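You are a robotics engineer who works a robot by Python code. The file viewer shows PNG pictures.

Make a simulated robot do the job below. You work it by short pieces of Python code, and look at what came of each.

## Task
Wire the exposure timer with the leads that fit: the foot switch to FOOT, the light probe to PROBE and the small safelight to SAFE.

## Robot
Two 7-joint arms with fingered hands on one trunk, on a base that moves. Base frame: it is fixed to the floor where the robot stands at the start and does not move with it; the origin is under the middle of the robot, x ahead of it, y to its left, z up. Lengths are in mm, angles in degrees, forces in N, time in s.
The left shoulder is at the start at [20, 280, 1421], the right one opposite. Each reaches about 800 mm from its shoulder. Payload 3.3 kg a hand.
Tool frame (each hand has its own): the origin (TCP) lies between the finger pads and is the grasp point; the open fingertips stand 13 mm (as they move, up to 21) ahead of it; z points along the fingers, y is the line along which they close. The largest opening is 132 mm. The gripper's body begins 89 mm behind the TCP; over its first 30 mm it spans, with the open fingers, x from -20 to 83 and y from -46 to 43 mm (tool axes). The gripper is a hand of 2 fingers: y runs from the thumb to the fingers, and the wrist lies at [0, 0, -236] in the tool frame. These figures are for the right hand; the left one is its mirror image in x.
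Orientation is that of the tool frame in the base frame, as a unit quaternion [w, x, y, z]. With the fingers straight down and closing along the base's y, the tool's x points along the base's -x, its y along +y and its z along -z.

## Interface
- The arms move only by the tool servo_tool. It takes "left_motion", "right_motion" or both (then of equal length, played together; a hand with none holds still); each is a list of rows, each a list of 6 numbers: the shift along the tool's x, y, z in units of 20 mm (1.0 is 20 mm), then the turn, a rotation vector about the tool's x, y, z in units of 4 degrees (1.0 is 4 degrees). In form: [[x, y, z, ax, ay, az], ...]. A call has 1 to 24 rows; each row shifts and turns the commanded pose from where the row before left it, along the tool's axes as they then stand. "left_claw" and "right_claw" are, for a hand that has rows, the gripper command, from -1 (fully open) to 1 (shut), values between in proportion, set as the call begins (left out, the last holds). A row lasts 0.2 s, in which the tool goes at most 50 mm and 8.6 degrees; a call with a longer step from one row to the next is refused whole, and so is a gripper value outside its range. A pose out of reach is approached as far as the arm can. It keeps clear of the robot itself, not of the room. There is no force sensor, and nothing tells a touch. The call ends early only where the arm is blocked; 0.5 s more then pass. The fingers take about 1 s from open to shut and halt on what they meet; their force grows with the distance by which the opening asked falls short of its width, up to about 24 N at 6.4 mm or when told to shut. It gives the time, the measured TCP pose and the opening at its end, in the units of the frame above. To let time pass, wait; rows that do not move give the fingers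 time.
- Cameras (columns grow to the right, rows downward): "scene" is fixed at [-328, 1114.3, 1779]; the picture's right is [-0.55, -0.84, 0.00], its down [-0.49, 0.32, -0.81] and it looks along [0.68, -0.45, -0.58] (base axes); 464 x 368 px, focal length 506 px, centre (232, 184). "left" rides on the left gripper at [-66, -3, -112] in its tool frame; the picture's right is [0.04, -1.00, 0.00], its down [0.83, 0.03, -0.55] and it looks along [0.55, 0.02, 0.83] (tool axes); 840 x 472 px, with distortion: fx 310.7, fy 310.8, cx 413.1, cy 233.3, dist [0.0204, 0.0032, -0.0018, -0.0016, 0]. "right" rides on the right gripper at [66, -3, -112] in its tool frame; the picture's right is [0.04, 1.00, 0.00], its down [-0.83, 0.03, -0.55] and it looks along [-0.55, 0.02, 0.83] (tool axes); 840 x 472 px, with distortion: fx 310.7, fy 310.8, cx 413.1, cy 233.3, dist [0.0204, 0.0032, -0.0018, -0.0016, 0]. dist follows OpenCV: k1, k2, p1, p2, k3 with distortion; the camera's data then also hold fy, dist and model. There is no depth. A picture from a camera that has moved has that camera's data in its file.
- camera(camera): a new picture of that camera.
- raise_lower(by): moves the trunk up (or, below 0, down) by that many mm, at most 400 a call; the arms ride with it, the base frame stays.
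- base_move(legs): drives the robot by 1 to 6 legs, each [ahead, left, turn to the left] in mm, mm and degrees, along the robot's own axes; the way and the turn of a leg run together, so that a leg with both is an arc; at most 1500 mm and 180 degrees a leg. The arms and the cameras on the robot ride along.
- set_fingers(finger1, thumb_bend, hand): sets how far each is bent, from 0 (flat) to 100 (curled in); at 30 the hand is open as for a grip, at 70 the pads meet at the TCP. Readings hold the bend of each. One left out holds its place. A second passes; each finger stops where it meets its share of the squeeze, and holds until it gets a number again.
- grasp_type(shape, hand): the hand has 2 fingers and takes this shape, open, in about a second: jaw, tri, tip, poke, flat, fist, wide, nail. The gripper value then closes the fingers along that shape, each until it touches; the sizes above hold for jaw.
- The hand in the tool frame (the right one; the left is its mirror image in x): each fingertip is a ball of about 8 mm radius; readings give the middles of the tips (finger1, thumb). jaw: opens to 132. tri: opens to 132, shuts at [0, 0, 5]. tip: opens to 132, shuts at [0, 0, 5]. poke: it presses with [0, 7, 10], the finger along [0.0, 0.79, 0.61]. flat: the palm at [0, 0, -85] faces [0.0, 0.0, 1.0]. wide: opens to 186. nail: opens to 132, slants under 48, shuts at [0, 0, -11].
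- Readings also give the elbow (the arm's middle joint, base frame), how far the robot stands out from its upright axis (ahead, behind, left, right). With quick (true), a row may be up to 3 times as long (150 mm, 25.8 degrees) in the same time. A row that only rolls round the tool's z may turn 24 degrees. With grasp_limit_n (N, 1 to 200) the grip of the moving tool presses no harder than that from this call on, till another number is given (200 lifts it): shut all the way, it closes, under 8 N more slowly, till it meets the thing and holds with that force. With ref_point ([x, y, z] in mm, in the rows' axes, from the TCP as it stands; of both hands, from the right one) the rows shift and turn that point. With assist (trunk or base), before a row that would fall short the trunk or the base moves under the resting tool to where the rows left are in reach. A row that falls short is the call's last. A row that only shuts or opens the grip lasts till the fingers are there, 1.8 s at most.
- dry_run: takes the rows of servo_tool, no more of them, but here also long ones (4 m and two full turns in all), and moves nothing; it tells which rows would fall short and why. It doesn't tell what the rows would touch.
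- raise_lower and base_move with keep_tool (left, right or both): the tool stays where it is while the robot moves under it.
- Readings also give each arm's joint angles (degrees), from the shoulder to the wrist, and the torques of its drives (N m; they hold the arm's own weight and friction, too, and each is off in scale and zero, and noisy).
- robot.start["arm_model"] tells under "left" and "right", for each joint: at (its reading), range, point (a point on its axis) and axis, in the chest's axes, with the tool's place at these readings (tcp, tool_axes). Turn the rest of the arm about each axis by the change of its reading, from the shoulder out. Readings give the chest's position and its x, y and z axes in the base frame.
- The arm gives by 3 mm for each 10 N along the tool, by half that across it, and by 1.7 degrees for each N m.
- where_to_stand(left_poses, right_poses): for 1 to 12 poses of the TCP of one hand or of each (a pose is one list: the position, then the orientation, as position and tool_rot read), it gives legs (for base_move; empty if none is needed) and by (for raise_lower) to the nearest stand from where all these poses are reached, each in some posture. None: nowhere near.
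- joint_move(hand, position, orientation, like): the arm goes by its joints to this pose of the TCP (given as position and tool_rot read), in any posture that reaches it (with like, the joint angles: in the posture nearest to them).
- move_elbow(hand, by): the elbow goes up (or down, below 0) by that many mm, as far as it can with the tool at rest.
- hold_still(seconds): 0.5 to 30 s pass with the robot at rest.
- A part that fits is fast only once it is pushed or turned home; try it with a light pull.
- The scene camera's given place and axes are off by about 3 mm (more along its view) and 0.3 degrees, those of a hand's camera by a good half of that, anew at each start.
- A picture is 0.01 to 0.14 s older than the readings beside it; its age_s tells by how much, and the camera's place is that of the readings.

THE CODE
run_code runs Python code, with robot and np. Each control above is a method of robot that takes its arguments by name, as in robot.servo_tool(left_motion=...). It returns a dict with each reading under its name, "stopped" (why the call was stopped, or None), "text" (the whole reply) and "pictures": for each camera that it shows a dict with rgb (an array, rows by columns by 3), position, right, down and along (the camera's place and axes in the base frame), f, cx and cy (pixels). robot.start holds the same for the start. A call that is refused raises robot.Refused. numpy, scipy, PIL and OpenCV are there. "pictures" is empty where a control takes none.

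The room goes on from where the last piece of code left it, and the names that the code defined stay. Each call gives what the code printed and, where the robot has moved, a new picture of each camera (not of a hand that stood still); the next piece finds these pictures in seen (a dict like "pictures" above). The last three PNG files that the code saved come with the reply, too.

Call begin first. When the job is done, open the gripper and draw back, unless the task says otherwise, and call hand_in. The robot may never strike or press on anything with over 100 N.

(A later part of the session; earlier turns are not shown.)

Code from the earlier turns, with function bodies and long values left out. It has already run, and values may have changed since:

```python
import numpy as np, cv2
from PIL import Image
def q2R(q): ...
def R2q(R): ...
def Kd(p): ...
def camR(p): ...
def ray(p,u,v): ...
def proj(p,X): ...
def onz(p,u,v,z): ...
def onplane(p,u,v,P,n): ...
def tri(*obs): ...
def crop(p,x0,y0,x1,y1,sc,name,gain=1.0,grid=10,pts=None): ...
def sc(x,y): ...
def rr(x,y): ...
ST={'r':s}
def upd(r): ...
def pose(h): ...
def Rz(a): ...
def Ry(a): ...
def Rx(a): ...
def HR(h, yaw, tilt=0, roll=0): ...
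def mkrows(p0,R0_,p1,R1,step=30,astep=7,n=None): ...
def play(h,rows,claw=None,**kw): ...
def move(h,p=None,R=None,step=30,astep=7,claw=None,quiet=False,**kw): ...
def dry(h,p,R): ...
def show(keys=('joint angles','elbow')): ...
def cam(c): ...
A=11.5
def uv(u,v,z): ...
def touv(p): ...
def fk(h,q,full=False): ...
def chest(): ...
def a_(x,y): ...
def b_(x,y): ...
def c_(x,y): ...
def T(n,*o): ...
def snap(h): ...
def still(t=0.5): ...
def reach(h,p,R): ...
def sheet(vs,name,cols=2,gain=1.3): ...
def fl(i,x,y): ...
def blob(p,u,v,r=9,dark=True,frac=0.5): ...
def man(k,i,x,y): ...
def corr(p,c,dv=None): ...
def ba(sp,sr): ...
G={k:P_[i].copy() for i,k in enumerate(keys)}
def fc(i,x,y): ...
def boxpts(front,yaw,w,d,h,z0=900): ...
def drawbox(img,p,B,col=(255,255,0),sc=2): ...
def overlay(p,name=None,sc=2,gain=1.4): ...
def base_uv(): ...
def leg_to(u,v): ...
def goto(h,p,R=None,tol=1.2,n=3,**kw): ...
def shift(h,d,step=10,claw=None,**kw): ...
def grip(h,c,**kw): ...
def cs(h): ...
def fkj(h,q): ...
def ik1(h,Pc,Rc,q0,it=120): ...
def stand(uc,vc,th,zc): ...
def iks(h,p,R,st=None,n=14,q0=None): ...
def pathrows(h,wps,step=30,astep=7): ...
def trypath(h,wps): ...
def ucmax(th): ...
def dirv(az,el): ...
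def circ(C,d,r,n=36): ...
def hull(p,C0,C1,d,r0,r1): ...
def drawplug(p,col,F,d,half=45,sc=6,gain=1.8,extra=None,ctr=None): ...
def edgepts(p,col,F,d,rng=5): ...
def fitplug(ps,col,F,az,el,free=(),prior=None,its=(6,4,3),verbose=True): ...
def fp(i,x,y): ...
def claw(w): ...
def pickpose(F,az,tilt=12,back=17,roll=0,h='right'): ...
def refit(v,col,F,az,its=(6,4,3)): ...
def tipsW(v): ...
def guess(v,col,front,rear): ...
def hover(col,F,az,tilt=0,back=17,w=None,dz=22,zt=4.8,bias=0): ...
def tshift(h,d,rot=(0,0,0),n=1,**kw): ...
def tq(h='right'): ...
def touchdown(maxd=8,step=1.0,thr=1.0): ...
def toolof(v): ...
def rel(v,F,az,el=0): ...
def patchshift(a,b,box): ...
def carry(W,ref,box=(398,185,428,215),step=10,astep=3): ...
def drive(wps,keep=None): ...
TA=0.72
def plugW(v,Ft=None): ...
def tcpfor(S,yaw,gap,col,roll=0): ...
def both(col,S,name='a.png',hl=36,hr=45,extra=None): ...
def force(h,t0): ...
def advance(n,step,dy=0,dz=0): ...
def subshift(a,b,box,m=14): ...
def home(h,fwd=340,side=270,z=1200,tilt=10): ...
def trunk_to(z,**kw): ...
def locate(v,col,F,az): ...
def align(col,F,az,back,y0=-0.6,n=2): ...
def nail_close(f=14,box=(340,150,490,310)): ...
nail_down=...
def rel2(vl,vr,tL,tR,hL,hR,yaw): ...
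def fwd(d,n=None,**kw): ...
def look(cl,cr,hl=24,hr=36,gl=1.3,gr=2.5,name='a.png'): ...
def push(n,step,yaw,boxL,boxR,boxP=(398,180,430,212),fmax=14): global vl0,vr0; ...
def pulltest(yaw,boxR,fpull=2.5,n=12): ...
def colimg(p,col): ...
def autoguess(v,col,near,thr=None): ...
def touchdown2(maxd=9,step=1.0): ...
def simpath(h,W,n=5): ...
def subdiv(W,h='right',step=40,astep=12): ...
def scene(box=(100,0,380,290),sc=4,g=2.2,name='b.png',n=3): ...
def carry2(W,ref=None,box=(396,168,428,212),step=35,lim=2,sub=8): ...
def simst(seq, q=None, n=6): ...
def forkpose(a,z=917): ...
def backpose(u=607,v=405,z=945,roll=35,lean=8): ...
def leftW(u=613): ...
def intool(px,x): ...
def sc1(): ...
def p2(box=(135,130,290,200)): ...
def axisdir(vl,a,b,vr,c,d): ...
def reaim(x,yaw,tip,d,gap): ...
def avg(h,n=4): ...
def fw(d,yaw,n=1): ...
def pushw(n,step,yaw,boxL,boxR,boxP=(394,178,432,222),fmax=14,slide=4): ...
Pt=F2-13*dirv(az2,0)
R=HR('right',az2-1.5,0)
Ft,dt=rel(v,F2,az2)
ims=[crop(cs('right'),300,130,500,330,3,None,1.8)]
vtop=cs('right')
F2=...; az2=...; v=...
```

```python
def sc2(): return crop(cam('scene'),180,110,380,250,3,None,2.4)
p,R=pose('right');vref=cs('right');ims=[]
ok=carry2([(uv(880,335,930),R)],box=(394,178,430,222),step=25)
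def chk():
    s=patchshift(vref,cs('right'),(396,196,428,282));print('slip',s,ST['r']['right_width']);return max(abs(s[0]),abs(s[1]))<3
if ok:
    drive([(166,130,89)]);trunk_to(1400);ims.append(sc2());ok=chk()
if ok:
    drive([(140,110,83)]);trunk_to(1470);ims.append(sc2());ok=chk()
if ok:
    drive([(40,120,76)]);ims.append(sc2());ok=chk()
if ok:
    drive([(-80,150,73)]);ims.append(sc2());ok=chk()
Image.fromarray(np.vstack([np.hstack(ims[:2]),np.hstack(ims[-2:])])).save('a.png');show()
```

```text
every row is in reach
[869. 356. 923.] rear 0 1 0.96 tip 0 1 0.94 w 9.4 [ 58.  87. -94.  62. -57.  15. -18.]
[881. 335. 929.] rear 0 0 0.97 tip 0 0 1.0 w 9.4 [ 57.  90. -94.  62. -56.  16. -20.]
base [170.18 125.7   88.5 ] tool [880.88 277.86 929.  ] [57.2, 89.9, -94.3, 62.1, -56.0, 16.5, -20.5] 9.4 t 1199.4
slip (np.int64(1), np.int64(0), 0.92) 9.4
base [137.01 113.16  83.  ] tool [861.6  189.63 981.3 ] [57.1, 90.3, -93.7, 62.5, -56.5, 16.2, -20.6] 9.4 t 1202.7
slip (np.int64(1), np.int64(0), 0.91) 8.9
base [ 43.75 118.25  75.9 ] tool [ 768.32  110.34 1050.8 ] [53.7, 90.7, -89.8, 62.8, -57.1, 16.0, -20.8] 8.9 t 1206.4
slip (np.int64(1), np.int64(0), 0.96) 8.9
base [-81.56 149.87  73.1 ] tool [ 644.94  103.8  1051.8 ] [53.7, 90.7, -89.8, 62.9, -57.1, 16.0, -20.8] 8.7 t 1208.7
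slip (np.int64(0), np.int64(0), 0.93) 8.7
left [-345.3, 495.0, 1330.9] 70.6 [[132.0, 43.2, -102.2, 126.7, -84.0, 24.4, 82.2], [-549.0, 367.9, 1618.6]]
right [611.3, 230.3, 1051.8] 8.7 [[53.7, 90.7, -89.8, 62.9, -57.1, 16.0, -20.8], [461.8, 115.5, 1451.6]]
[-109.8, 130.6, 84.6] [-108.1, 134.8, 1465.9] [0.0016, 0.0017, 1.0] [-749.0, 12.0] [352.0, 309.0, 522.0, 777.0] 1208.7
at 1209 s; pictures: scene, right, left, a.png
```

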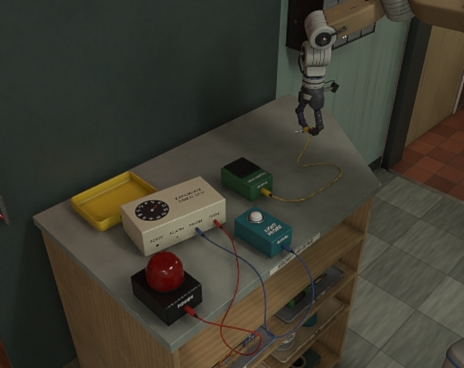

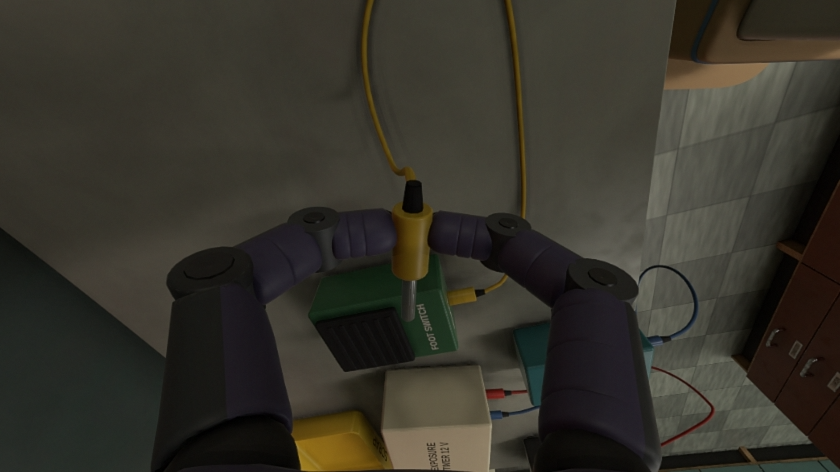

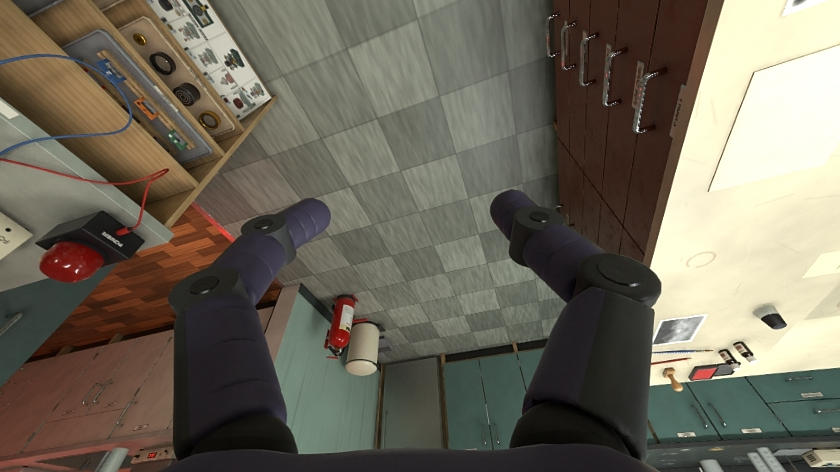

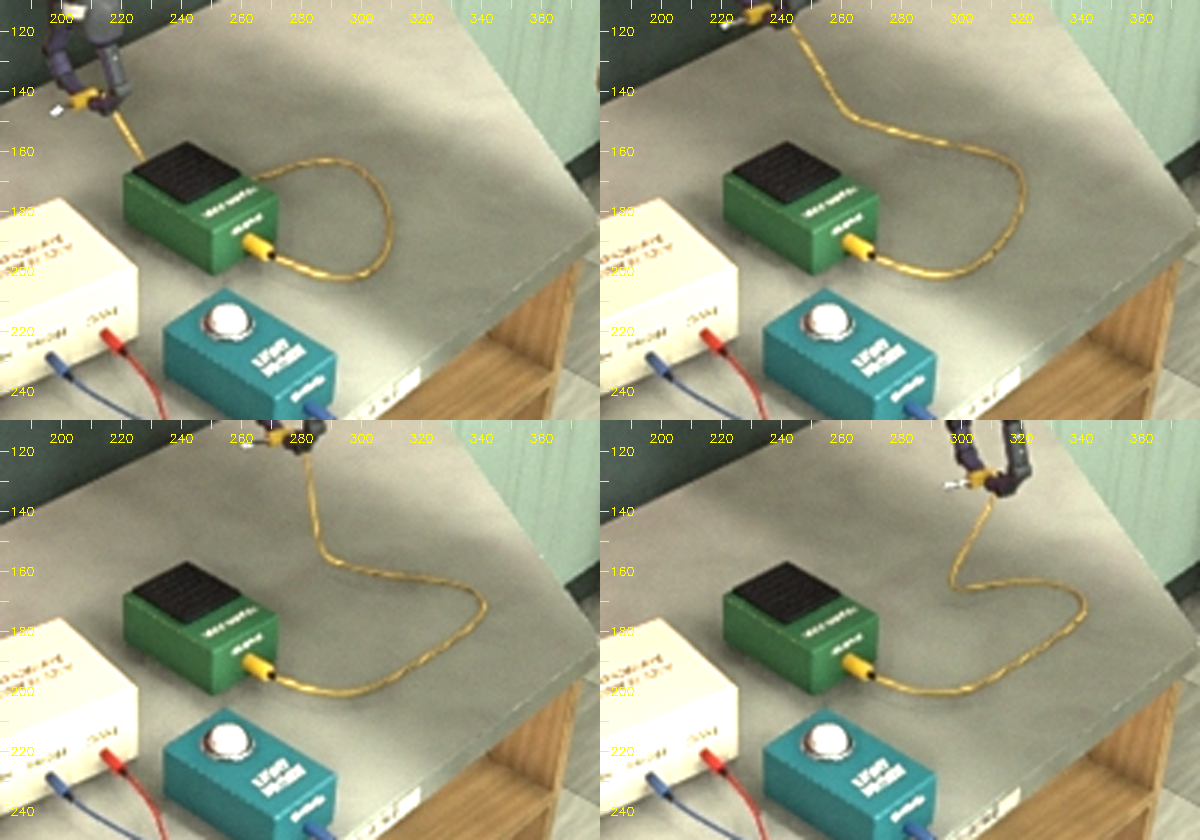

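```python
ims=[]
move('right',uv(570,170,1040),HR('right',A+55,0),step=8,astep=3);print(ST['r']['right_joint angles']);ims.append(sc2())
drive([(10,200,48)],keep='right')
move('right',uv(520,220,1120),HR('right',A+25,0),step=8,astep=3);print(ST['r']['right_joint angles']);ims.append(sc2());chk()
drive([(50,330,20)],keep='right')
W=[(uv(510,300,1220),HR('right',A+10,0))]
if trypath('right',W): move('right',*W[0],step=8,astep=3)
ims.append(sc2());chk()
Image.fromarray(np.hstack(ims)).save('a.png');show()
```

```text
right at [ 523.2  280.3 1039.3] err [-1.46  0.07 -0.7 ] rot err [-0.03 -0.16  0.24] w 8.7
[54.3, 90.8, -87.0, 87.0, -57.2, 2.0, 14.8]
base [ 11.19 204.47  47.9 ] tool [ 569.99  169.26 1039.5 ] [64.9, 60.6, -82.5, 89.5, -75.1, -12.0, 19.6] 8.7 t 1218.1
right at [ 463.9  318.5 1118.5] err [-1.8  -0.75 -1.5 ] rot err [-0.22 -0.07  0.22] w 8.7
[93.9, 54.6, -106.1, 107.2, -77.1, -1.7, 74.8]
slip (np.int64(-1), np.int64(-2), 0.77) 8.7
base [ 46.17 326.24  20.4 ] tool [ 519.6   220.03 1117.4 ] [91.2, 33.0, -104.0, 93.2, -76.6, 0.1, 55.0] 8.7 t 1229.0
every row is in reach
right at [ 439.3  395.4 1219.5] err [-0.65 -0.26 -0.5 ] rot err [0.   0.   0.18] w 8.7
slip (np.int64(-1), np.int64(-2), 0.81) 8.7
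left [128.7, 740.6, 1330.5] 70.6 [[130.9, 43.4, -102.2, 128.0, -83.4, 23.1, 83.5], [-94.2, 827.3, 1622.0]]
right [439.3, 395.4, 1219.5] 8.7 [[113.0, 16.9, -116.8, 90.8, -69.7, 21.4, 82.8], [408.5, 191.1, 1576.4]]
[-19.8, 329.0, 31.9] [-14.6, 334.1, 1474.8] [0.0024, 0.0023, 1.0] [-755.0, 6.0] [467.0, 288.0, 526.0, 409.0] 1233.5
at 1234 s; pictures: scene, right, left, a.png
```

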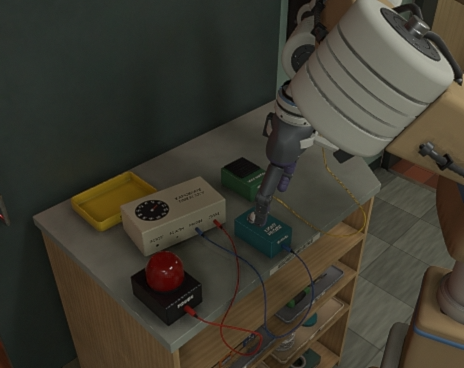

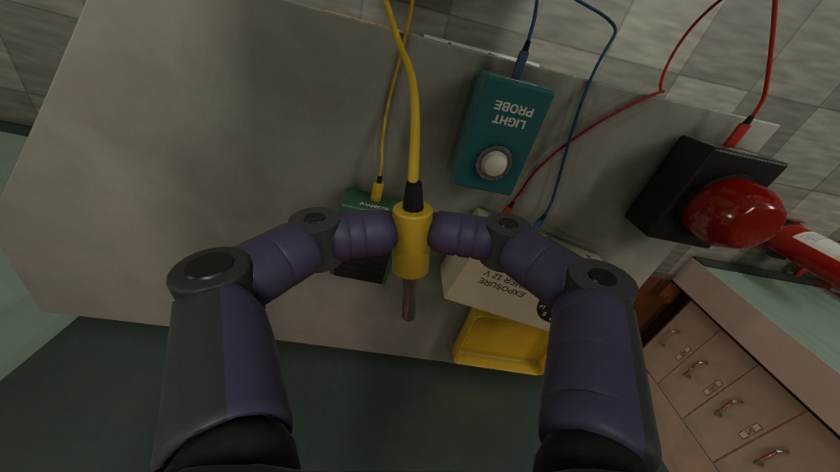

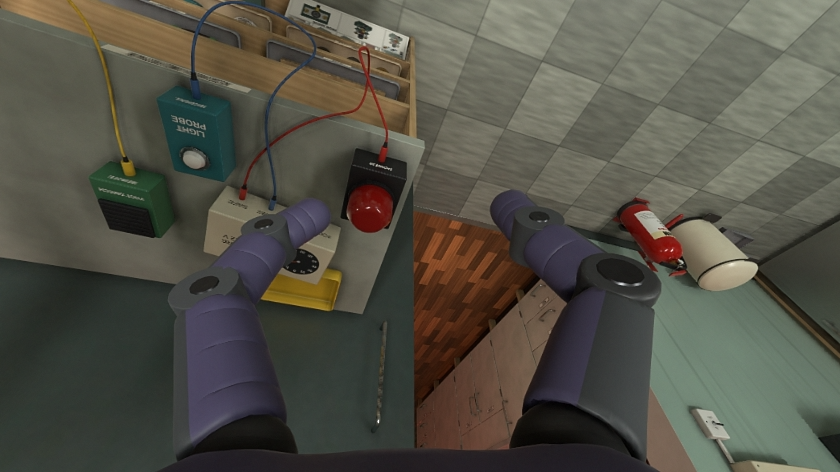

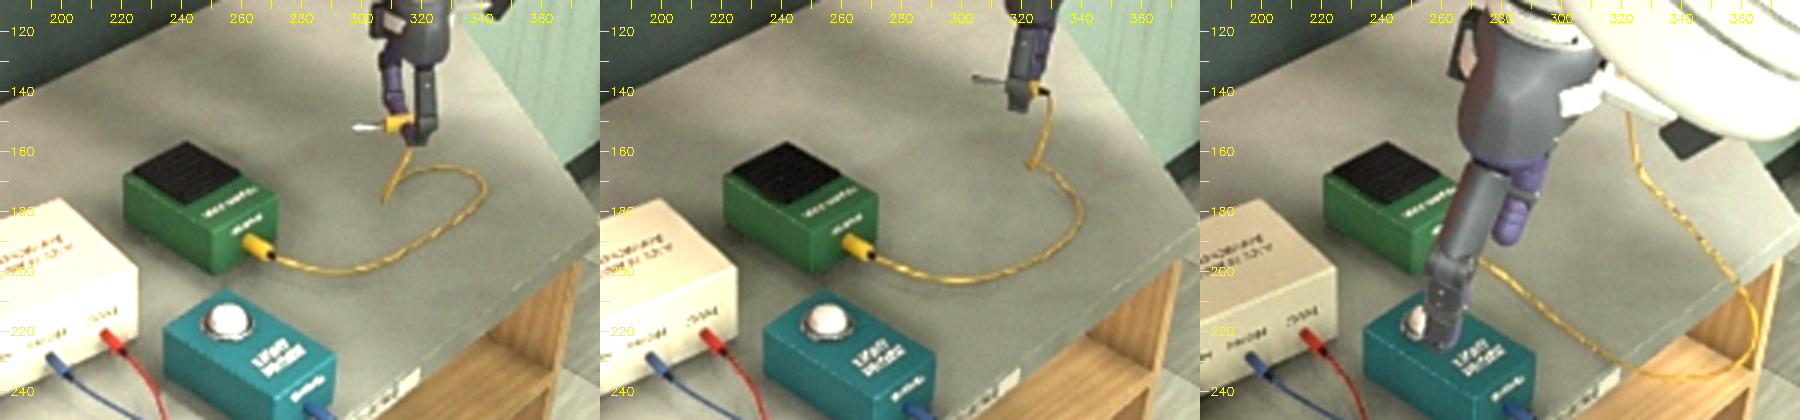

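```python
vref=cs('right')
drive([(60,480,5)],keep='right')
W=[(uv(580,420,1240),HR('right',A-5,0))]
if trypath('right',W): move('right',*W[0],step=8,astep=3)
chk();drive([(60,680,0)],keep='right')
W=[(uv(590,540,1170),HR('right',TA,0))]
if trypath('right',W): move('right',*W[0],step=8,astep=3)
chk();drive([(70,825,0),(155,825,0)],keep='right');chk();show()
```

```text
base [ 61.08 481.79   4.8 ] tool [ 510.45  298.93 1219.4 ] [114.5, 21.1, -120.3, 90.6, -68.5, 22.4, 62.8] 8.6 t 1239.8
every row is in reach
right at [ 485.6  529.1 1240.2] err [0.98 1.9  0.2 ] rot err [ 0.24 -0.1  -0.08] w 8.5
slip (np.int64(-2), np.int64(-1), 0.91) 8.5
base [ 55.99 679.48  -0.2 ] tool [ 580.44  418.79 1238.3 ] [113.0, 7.4, -140.1, 53.6, -63.6, 45.3, 51.9] 8.3 t 1250.7
right hand would fall short: row 23 (row 23: joint 3 at its end (1 is at the shoulder); short by 5.0 mm and 0.0 degrees; another posture of the arm reaches the last pose; with assist the robot looks for a place from which the rows are in reach)
slip (np.int64(-1), np.int64(0), 0.69) 8.3
base [ 72.52 826.43  -0.1 ] tool [ 580.54  418.26 1238.5 ] [113.9, 22.2, -147.0, 51.2, -64.6, 46.0, 33.5] 8.3 t 1254.5
base [154.12 825.24   0.1 ] tool [ 576.66  419.76 1238.7 ] [124.9, 42.0, -136.0, 87.9, -69.9, 25.7, 45.4] 8.3 t 1256.9
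slip (np.int64(-2), np.int64(-1), 0.91) 8.3
left [265.8, 1173.1, 1330.1] 70.6 [[131.1, 43.4, -102.1, 128.1, -83.5, 23.2, 83.5], [88.8, 1329.5, 1624.3]]
right [481.4, 526.3, 1238.7] 8.3 [[124.9, 42.0, -136.0, 87.9, -69.9, 25.7, 45.4], [293.3, 434.1, 1589.2]]
[-13.5, 839.4, 11.6] [-9.8, 841.5, 1474.5] [0.0026, 0.0002, 1.0] [-757.0, 4.0] [471.0, 302.0, 525.0, 537.0] 1256.9
at 1257 s; pictures: scene, right, left
```

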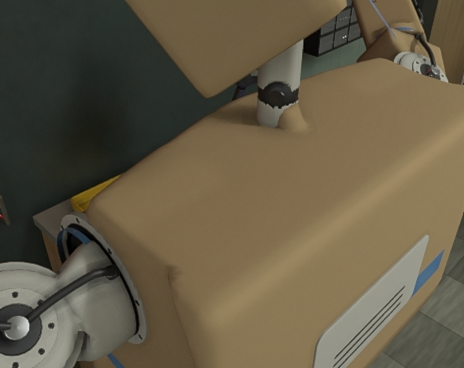

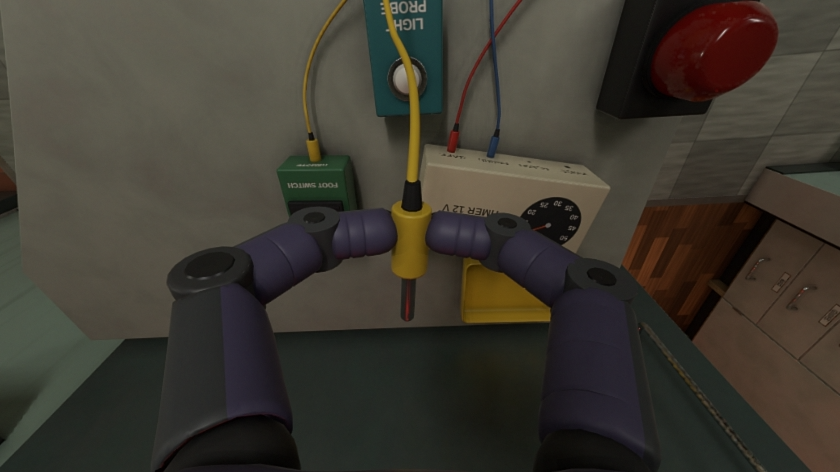

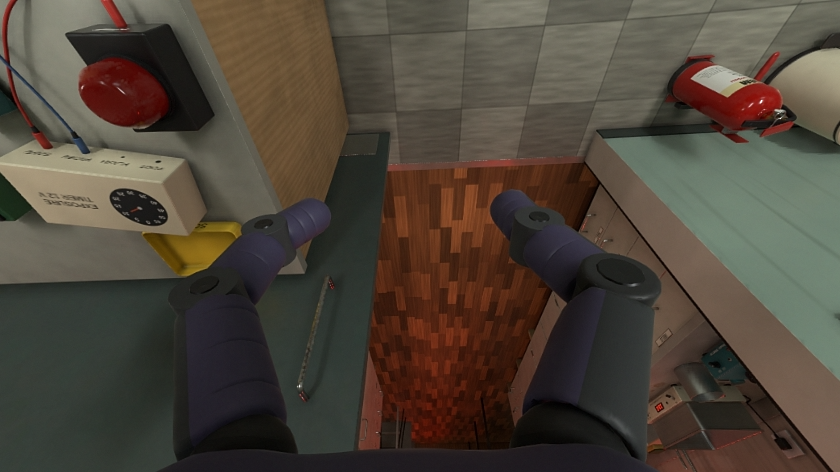

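```python
FT=np.array([-16.5,-2.0,-11.0])
p,R=tcpfor(G['FOOT'],TA,8,'yel',roll=14);print(p,touv(p))
W=[(uv(610,540,1225),HR('right',TA,0,5)),(p+[0,-10,290],R)]
if trypath('right',W):
    for w in W: move('right',*w,step=8,astep=3)
    chk();trunk_to(1320);chk();show()
W=[(np.array([420,980,1140.]),HR('left',-35,25)),(np.array([495,890,1090.]),HR('left',-72,42))]
if trypath('left',W): play('left',pathrows('left',W,step=20,astep=6))
print(ST['r']['text'][-300:] if 'short' in ST['r']['text'] else '');show()
```

```text
[492.01 758.93 918.14] [633.44 645.6  918.14]
every row is in reach
right at [ 492.2  654.5 1227.4] err [2.1  3.73 2.4 ] rot err [ 0.27 -0.03 -0.03] w 8.3
right at [ 492.7  747.1 1206.6] err [ 0.69 -1.83 -1.54] rot err [-0.45 -0.06 -0.27] w 8.3
slip (np.int64(0), np.int64(-1), 0.65) 8.3
slip (np.int64(-1), np.int64(-1), 0.89) 8.2
left [267.0, 1173.6, 1174.0] 70.6 [[131.2, 43.6, -101.9, 128.3, -83.6, 23.2, 83.6], [92.5, 1331.8, 1469.4]]
right [493.2, 749.1, 1051.7] 8.2 [[94.2, 25.8, -89.3, 73.0, -81.3, 9.6, 59.6], [355.1, 523.6, 1337.2]]
[-13.7, 839.3, 11.6] [-6.5, 842.4, 1319.0] [0.0083, 0.002, 1.0] [-601.0, 160.0] [519.0, 302.0, 526.0, 445.0] 1266.8
every row is in reach

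left [496.6, 888.0, 1089.1] 70.6 [[101.3, 4.6, -116.2, 64.6, -26.2, 30.2, -3.0], [235.4, 1177.1, 1361.2]]
right [493.3, 748.0, 1050.5] 8.2 [[94.2, 25.9, -89.3, 73.4, -81.3, 9.5, 59.8], [351.9, 523.3, 1340.3]]
[-13.7, 839.3, 11.6] [-4.6, 841.1, 1318.2] [0.0096, 0.0012, 1.0] [-601.0, 160.0] [578.0, 302.0, 352.0, 447.0] 1271.9
at 1272 s; pictures: scene, right, left
```

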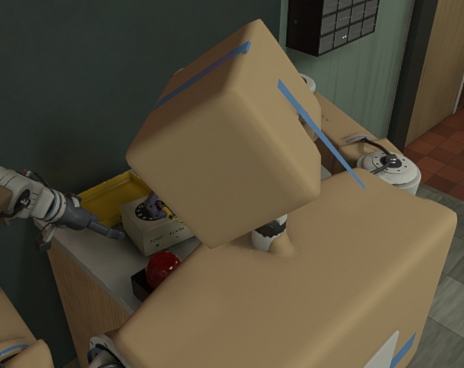

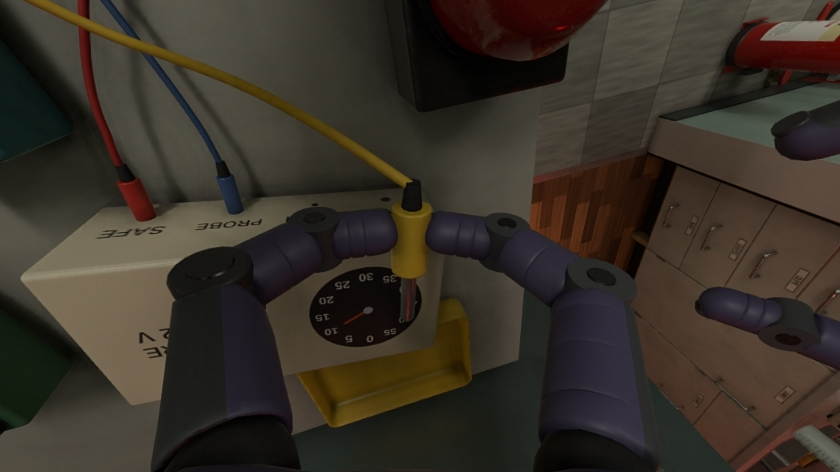

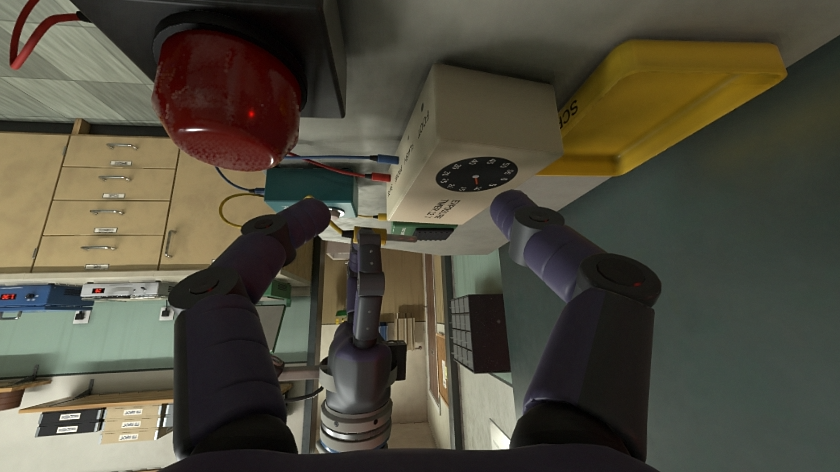

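```python
vl,vr=cs('left'),cs('right')
print('corner',T('c',(vl,343,116),(vr,419,110)), onz(vr,563,80,960))
# dome: tangent rays
from scipy.optimize import least_squares
pts=[(vl,153,90),(vl,160,125),(vl,185,152),(vl,230,169),(vl,268,169),(vl,292,150),(vl,298,120),(vr,437,20),(vr,470,52),(vr,505,62),(vr,550,48),(vr,590,18)]
def res(x):
    out=[]
    for v_,a,b in pts:
        o,r=ray(v_,a,b);r=r/np.linalg.norm(r);w=x[:3]-o;out.append(np.linalg.norm(w-r*(w@r))-x[3])
    return out
s=least_squares(res,[403,804,993,42]);print(s.x,np.round(s.fun,1))
DC=s.x
p,R=tcpfor(G['FOOT'],TA,8,'yel',roll=14)
for nm,q in dict(cam=[66,-3,-112],c1=[83,17,-100],c2=[83,17,-125],c3=[60,17,-92],k2=[12,72,-45],body=[22,46,-89]).items():
    Q=p+R@np.array(q);print(nm,Q,np.linalg.norm(Q-DC[:3])-DC[3])
```

```text
c xyz [470.29 772.12 961.55] uv [614.78 662.85 961.55] [0.37 0.37]
corner [470.29 772.12 961.55] [452.28 869.21 960.  ]
[399.47 804.89 991.81  40.93] [-0.6  0.8  0.2 -1.8  0.8  0.7 -1.7  0.9 -0.2  0.2 -0.3  0.9]
cam [ 426.39  728.09 1026.09] 47.37267609770687
c1 [ 409.11  750.19 1019.29] 21.038826798890057
c2 [ 409.19  744.14 1043.54] 39.45252365116565
c3 [ 432.08  752.41 1011.52] 23.925262827011935
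k2 [479.27 817.75 979.23] 40.86948033184906
body [ 469.72  781.75 1015.63] 36.77266249412625
at 1272 s; pictures: none, as the robot has not moved
```

```python
W=[(p+[0,-4,70],R),(p+[0,0,25],R),(p,R),(p+[46,0,0],R)]
if trypath('right',W):
    for w in W[:2]: goto('right',*w,step=6,tol=2);chk()
    goto('right',p,R,step=4,tol=0.9)
    W=[(np.array([510,880,1020.]),HR('left',-76,44))]
    if trypath('left',W): move('left',*W[0],step=8)
    grip('right',1,grasp_limit_n=200);show()
vl,vr=avg('left'),avg('right');c=proj(vl,G['FOOT'])[0];print(c,vl['position'])
Image.fromarray(np.hstack([crop(vl,int(c[0])-85,int(c[1])-25,int(c[0])+10,int(c[1])+25,12,None,1.8,5),crop(vr,385,190,435,340,4,None,3,5)])).save('a.png')
crop(vr,380,270,440,345,12,'b.png',3,5)
```

```text
every row is in reach
right at [490.9 756.1 987.5] uv [631.79 643.05 987.5 ] err [-1.11  1.17 -0.64] rot [ 0.02 -0.1   0.08] w 8.1
slip (np.int64(-1), np.int64(-1), 0.82) 8.1
right at [491.9 759.9 942.9] uv [633.52 646.58 942.9 ] err [-0.11  0.97 -0.24] rot [-0.33  0.36  0.13] w 8.1
slip (np.int64(-1), np.int64(-1), 0.74) 8.1
right at [491.  757.7 917.5] uv [632.2 644.6 917.5] err [-1.01 -1.23 -0.64] rot [ 0.25  0.39 -0.1 ] w 8.1
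every row is in reach
left at [ 508.3  882.2 1020.4] err [-1.7  2.2  0.4] rot err [-0.3   0.15  0.12] w 70.6
width 7.9 [[-0.4, 10.1, -11.5], [-0.2, -13.3, -12.0]] [73.0, 57.0]
left [508.4, 882.3, 1020.5] 70.6 [[90.1, -1.5, -120.8, 47.8, -19.0, 37.5, -9.9], [242.1, 1147.9, 1304.0]]
right [491.2, 757.7, 917.4] 7.9 [[83.9, 21.4, -105.0, 66.2, -59.7, 9.2, 58.0], [351.7, 546.6, 1279.3]]
[-13.7, 839.3, 11.6] [-4.5, 841.1, 1317.8] [0.0097, 0.0012, 1.0] [-601.0, 160.0] [591.0, 302.0, 341.0, 434.0] 1285.2
[421.26 156.99] [ 481.31 1007.22 1054.12]
at 1285 s; pictures: scene, right, left, a.png, b.png
```

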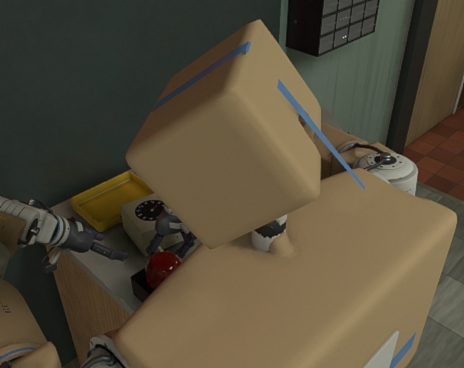

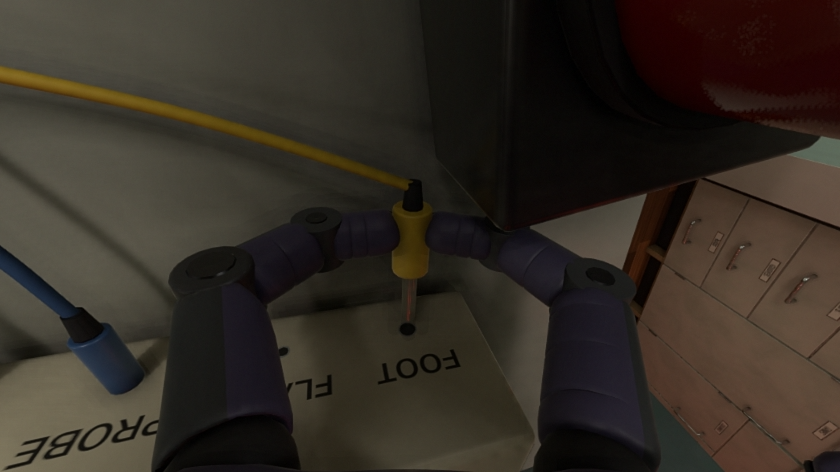

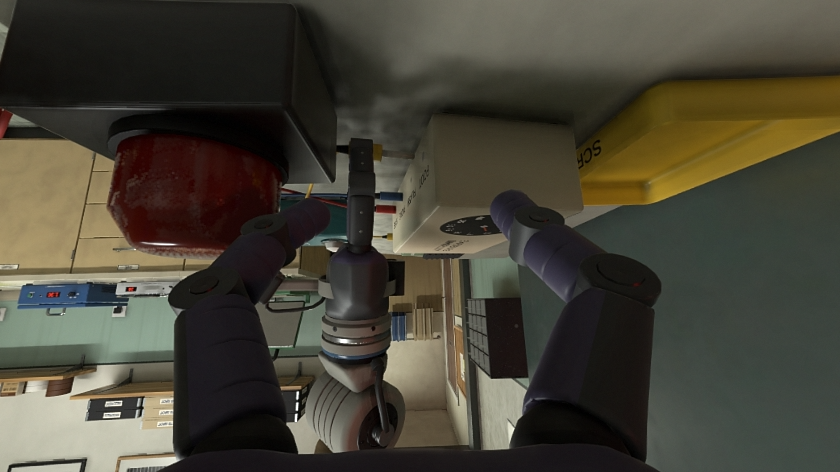

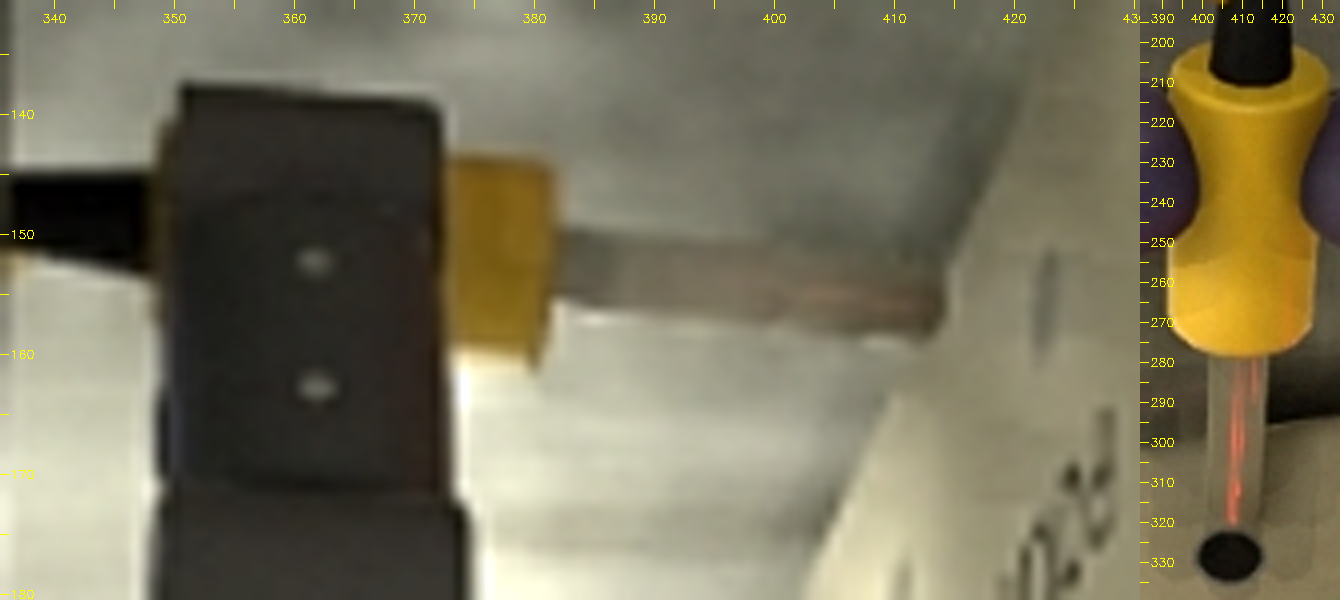

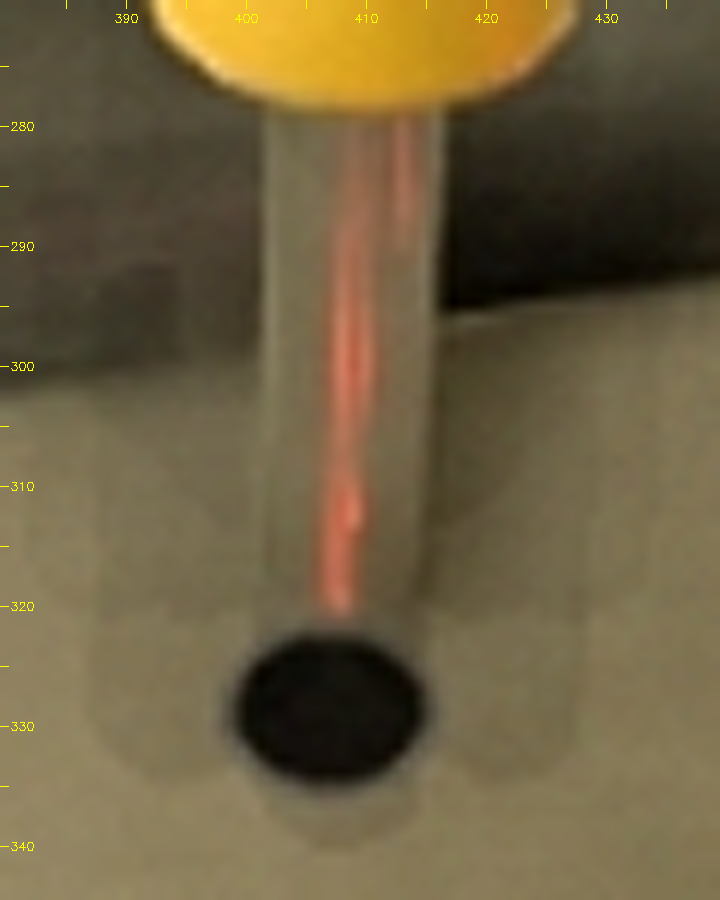

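```python
x=axisdir(vl,(342,148.6),(410,155.3),vr,(412.3,209),(407.8,315))
d=rel2(vl,vr,(414.3,155.8),(407.7,318.0),(422.5,155.5),(407.0,328.6),TA)
tip,_=tri((vl,414.3,155.8),(vr,407.7,318.0))
reaim(x,TA,tip,Rz(TA)@d,4);still(0.6)
vl,vr=avg('left'),avg('right')
Image.fromarray(np.hstack([crop(vl,340,130,435,180,12,None,1.8,5),crop(vr,385,280,435,340,10,None,3.2,5)])).save('a.png');print(ST['r']['right_joint angles'])
```

```text
az 0.2 el 1.2
tip [540.45 756.67 928.8 ] [0.33 0.33] hole [548.13 756.8  928.18] [0.58 0.58] hole-tip (fwd,left,up) [ 7.68  0.03 -0.63]
[84.1, 19.9, -105.7, 62.4, -60.3, 12.1, 55.9]
at 1287 s; pictures: scene, right, a.png
```

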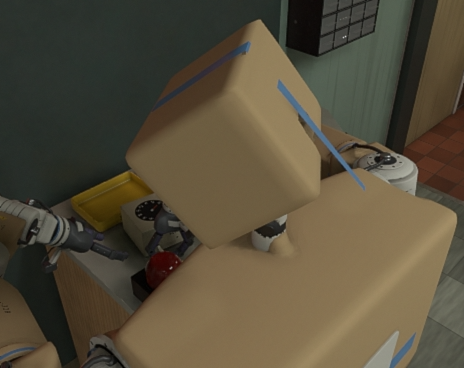

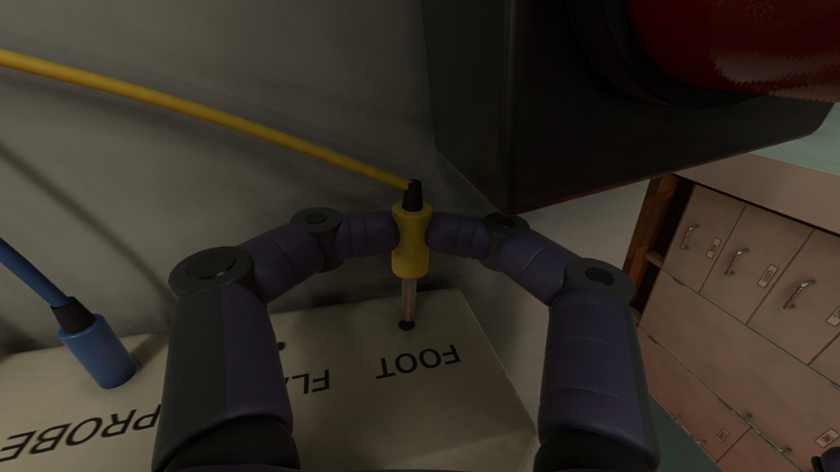

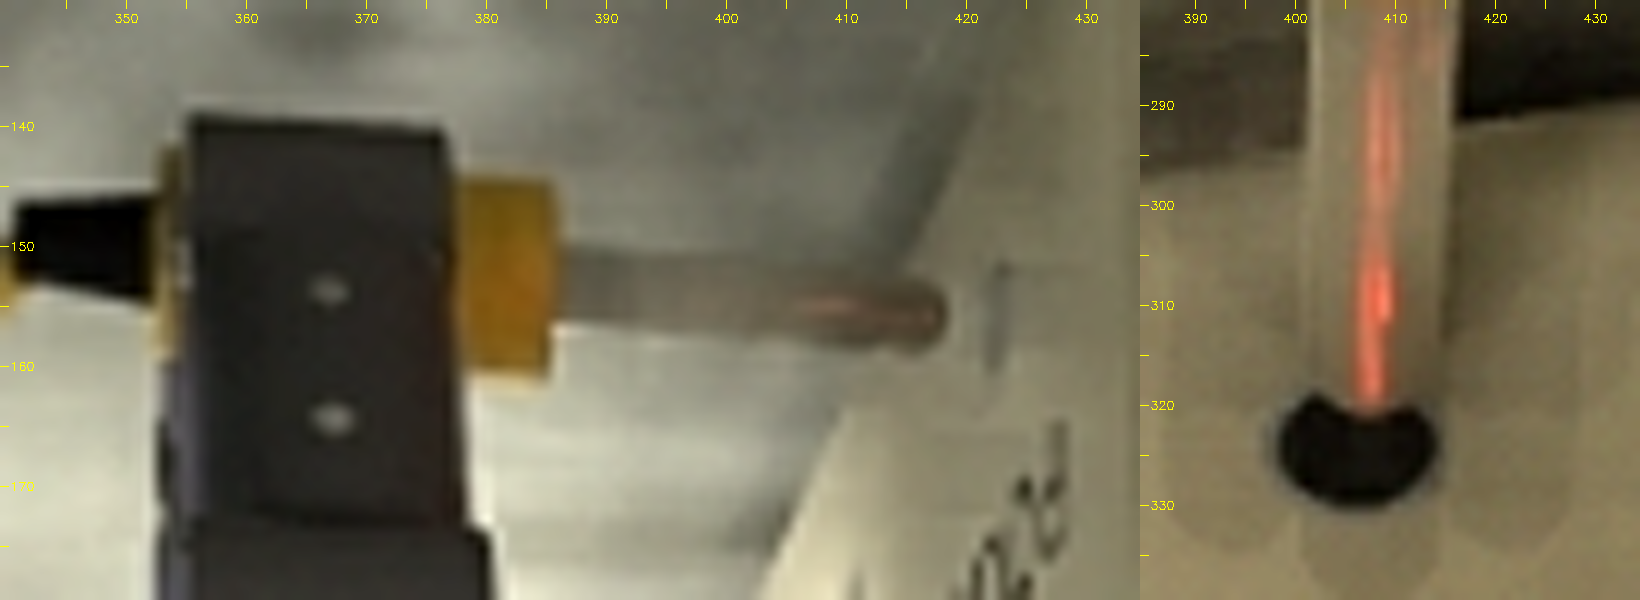

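```python
d=rel2(vl,vr,(418.4,155.8),(407.7,318.0),(422.6,156.0),(406.3,324.1),TA)
fw([1.5,d[1],d[2]],TA);still(0.5)
T0=np.mean([ (still(0.5),tq('right'))[1] for i in range(2)],0)
vl0,vr0=cs('left'),cs('right')
pushw(5,2.2,TA,(430,105,590,185),(370,338,465,380),fmax=6)
vr0=cs('right')
pushw(5,2.4,TA,(430,105,590,185),(370,322,465,362),fmax=9)
print(ST['r']['right_joint angles'])
vl,vr=look((412,156),(408,295),hl=24,hr=36,gl=1.8,gr=3)
```

```text
tip [543.87 756.52 927.92] [0.29 0.29] hole [547.94 756.08 927.67] [0.17 0.17] hole-tip (fwd,left,up) [ 4.07 -0.48 -0.25]
F [-0.1  0.1 -0.3] box(L) [-0.05  0.06  1.  ] label(R) [-1.89 -3.01  0.99] plug [0.02 0.   1.  ]
F [-0.   0.2 -0.2] box(L) [-0.04  0.03  1.  ] label(R) [-1.45 -7.43  0.96] plug [0.01 0.   1.  ]
F [ 0.2  0.3 -0.9] box(L) [-0.12  0.1   1.  ] label(R) [ -0.32 -12.71   0.96] plug [0.11 0.03 0.99]
F [-0.2  0.3 -0.5] box(L) [-0.15  0.14  1.  ] label(R) [  0.93 -14.58   0.94] plug [-0.13 -0.03  0.99]
F [-0.1  0.2 -0.8] box(L) [-0.04  0.07  1.  ] label(R) [ -1.36 -21.78   0.92] plug [0.15 0.1  0.99]
F [-1.2  0.2 -1. ] box(L) [ 0.06 -0.04  1.  ] label(R) [ 0.64 -3.17  0.98] plug [ 0.03 -0.1   1.  ]
F [-3.7  0.1 -0.3] box(L) [ 0.08 -0.01  1.  ] label(R) [ 1.12 -7.48  0.97] plug [ 0.02 -0.43  0.99]
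F [-2.6  0.5 -1.5] box(L) [0.47 0.19 1.  ] label(R) [  0.64 -12.74   0.95] plug [ 0.11 -0.24  0.99]
F [-2.6  0.2 -0.7] box(L) [-0.05  0.09  1.  ] label(R) [  1.56 -15.38   0.9 ] plug [ 0.   -0.6   0.99]
F [-6.2  0.4  0.9] box(L) [ 0.19 -0.19  0.99] label(R) [  2.44 -18.92   0.89] plug [-0.14 -1.06  0.99]
[84.4, 14.3, -109.1, 49.0, -60.2, 19.3, 50.4]
at 1294 s; pictures: scene, right, a.png
```

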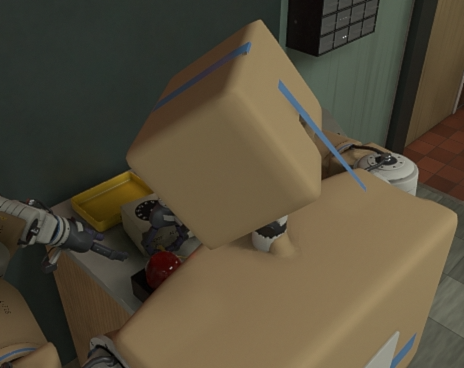

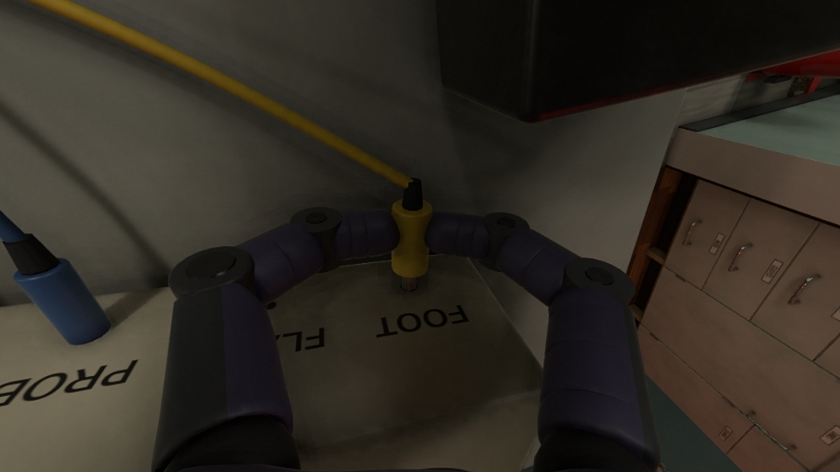

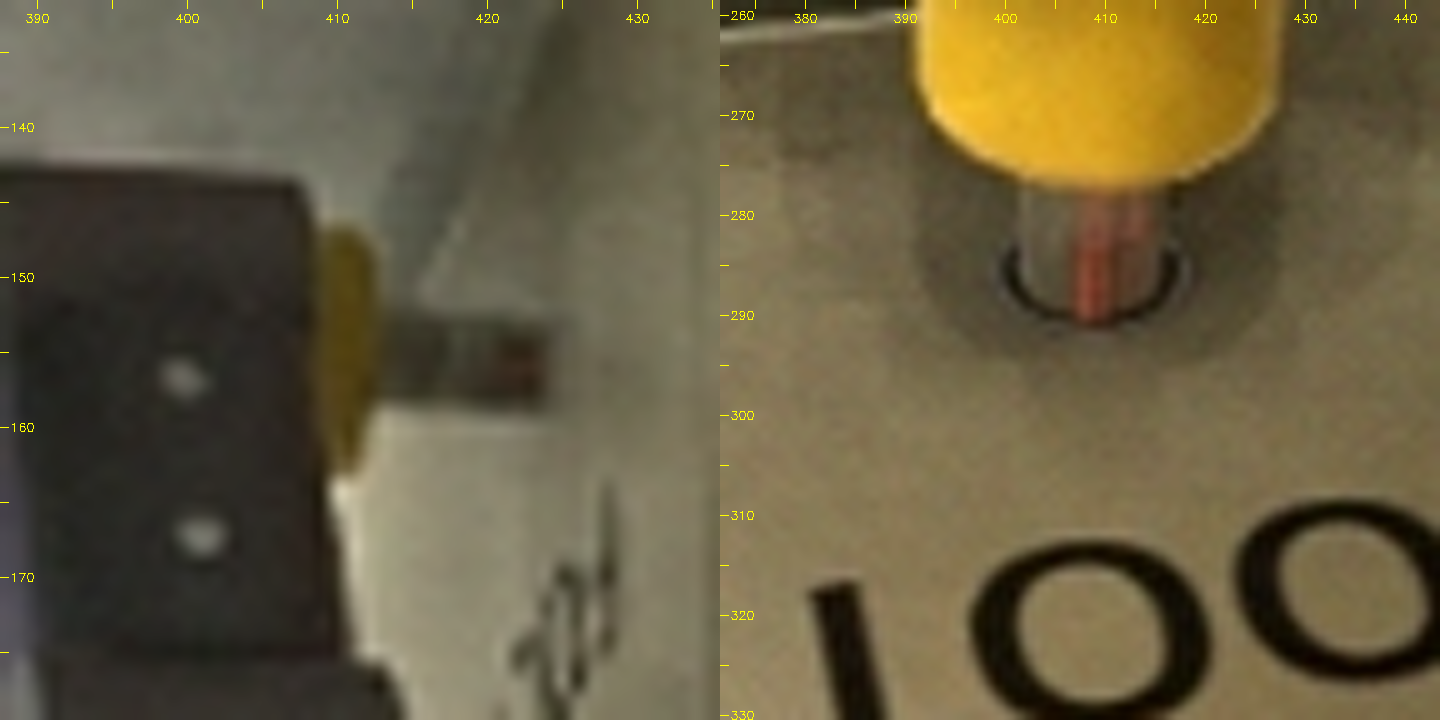

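```python
vr0=vr
pushw(10,2,TA,(440,105,590,185),(370,302,470,342),fmax=13,slide=2.5)
print(ST['r']['right_joint angles'])
vl,vr=look((412,156),(408,280),hl=24,hr=36,gl=1.8,gr=3)
```

```text
F [-8.1  0.1  1.3] box(L) [0.21 0.01 1.  ] label(R) [ 0.18 -1.29  0.99] plug [ 0.02 -0.41  0.99]
F [-7.   0.8 -1. ] box(L) [0.14 0.17 0.99] label(R) [-0.07 -6.53  0.96] plug [ 0.15 -0.36  0.99]
F [-6.9  0.5  0.1] box(L) [-0.11 -0.05  0.99] label(R) [  0.37 -10.5    0.93] plug [ 0.01 -0.45  0.99]
F [-7.   0.5  0.4] box(L) [ 0.23 -0.05  0.99] label(R) [  0.41 -12.93   0.93] plug [-0.18 -0.91  0.99]
F [-7.  -0.   0.5] box(L) [ 0.3  -0.08  0.99] label(R) [ -0.19 -18.3    0.87] plug [-0.14 -0.9   0.99]
F [-8.6 -0.4  0.9] box(L) [ 0.56 -0.2   0.99] label(R) [ -0.22 -21.41   0.83] plug [-0.15 -1.12  0.99]
F [-11.5  -0.2   1.9] box(L) [ 0.87 -0.45  0.99] label(R) [ -0.05 -21.91   0.84] plug [-0.08 -1.6   0.99]
F [-15.    0.4   2.3] box(L) [ 2.04 -0.18  0.99] label(R) [  0.34 -22.78   0.82] plug [ 0.11 -2.1   0.99]
[84.1, 8.4, -114.3, 36.6, -59.6, 27.3, 46.8]
at 1299 s; pictures: scene, right, a.png
```

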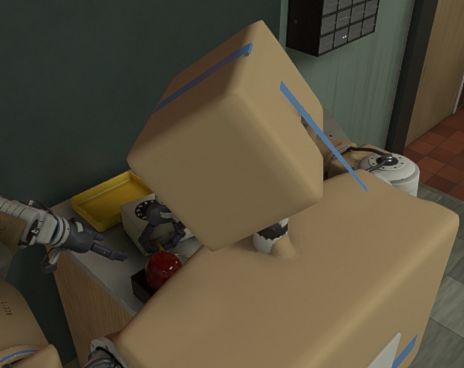

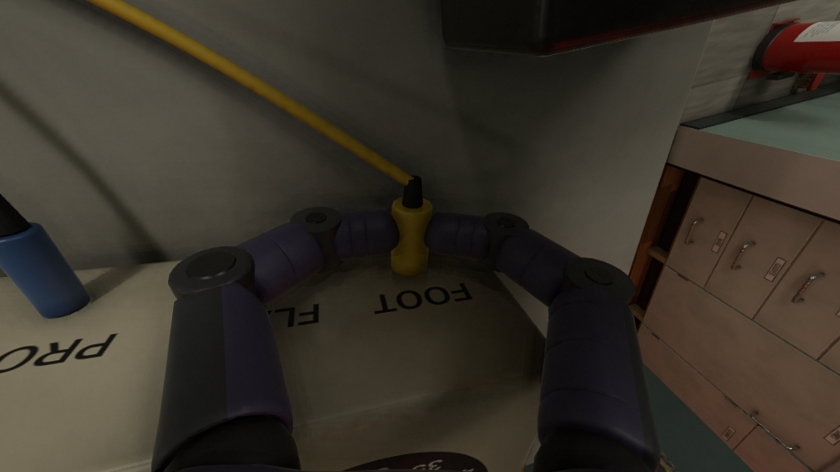

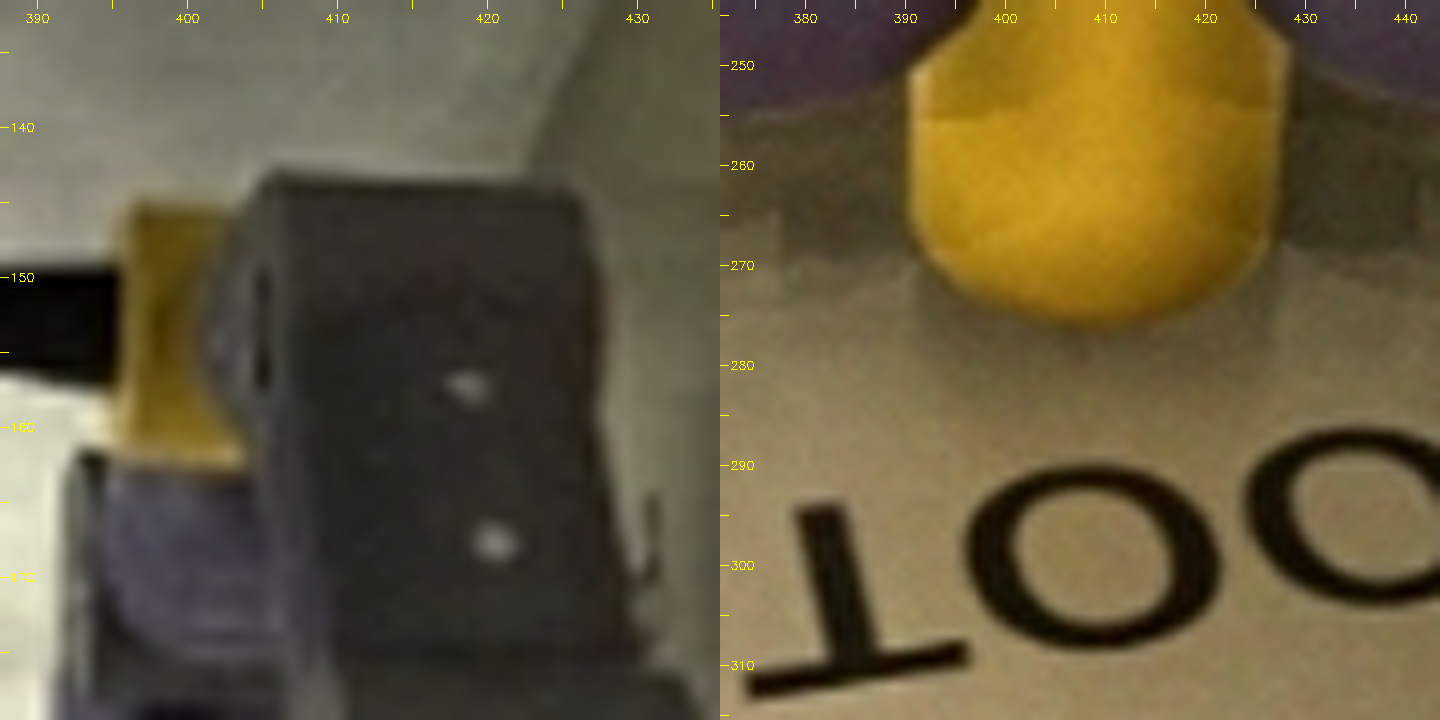

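```python
pulltest(TA,(370,282,470,318),fpull=2.5,n=10)
fw([1.6,0,0],TA);print(Rz(-TA)@force('right',T0))
grip('right',claw(26));va=cs('right')
p,R=pose('right');shift('right',-R[:,2]*22+[-3,0,0],step=3);shift('right',[-8,-15,90],step=10)
shift('left',[22,0,0],step=8);vl=avg('left');c=proj(vl,G['FOOT'])[0];print(vl['position'])
Image.fromarray(np.hstack([crop(va,330,160,490,320,4,None,2.3),crop(vl,c[0]-55,c[1]-20,c[0]+25,c[1]+60,8,None,1.6)[:640]])).save('a.png')
```

```text
F [-13.5   0.1   1.3] label [-0.16  0.26  0.99]
  F [-12.    1.6   1.3] label [0.13 0.25 0.99]
  F [-7.7  1.9  0.4] label [0.07 0.88 1.  ]
  F [-3.9  3.1 -0.8] label [0.38 0.74 0.98]
  F [-1.7  2.9 -1. ] label [0.48 0.73 0.98]
  F [ 0.9  2.8 -2. ] label [0.52 0.84 0.98]
  F [ 4.6  2.4 -1.8] label [1.29 1.05 0.98]
[ 1.39  2.52 -1.62]
width 26.7 [[0.0, 21.9, -11.7], [0.3, -21.9, -11.1]] [67.0, 51.0]
right shift asked [-2.4  -5.45 21.3 ] got [-4.4 -4.5 19.3] at [526.4 753.2 939.8] w 26.8
right shift asked [ -8. -15.  90.] got [ -6.  -14.8  89.5] at [ 520.4  738.4 1029.3] w 26.8
left shift asked [22.  0.  0.] got [22.7 -0.9  0.1] at [ 529.8  882.1 1020.9] w 70.6
[ 503.41 1006.91 1054.32]
at 1311 s; pictures: scene, right, left, a.png
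```

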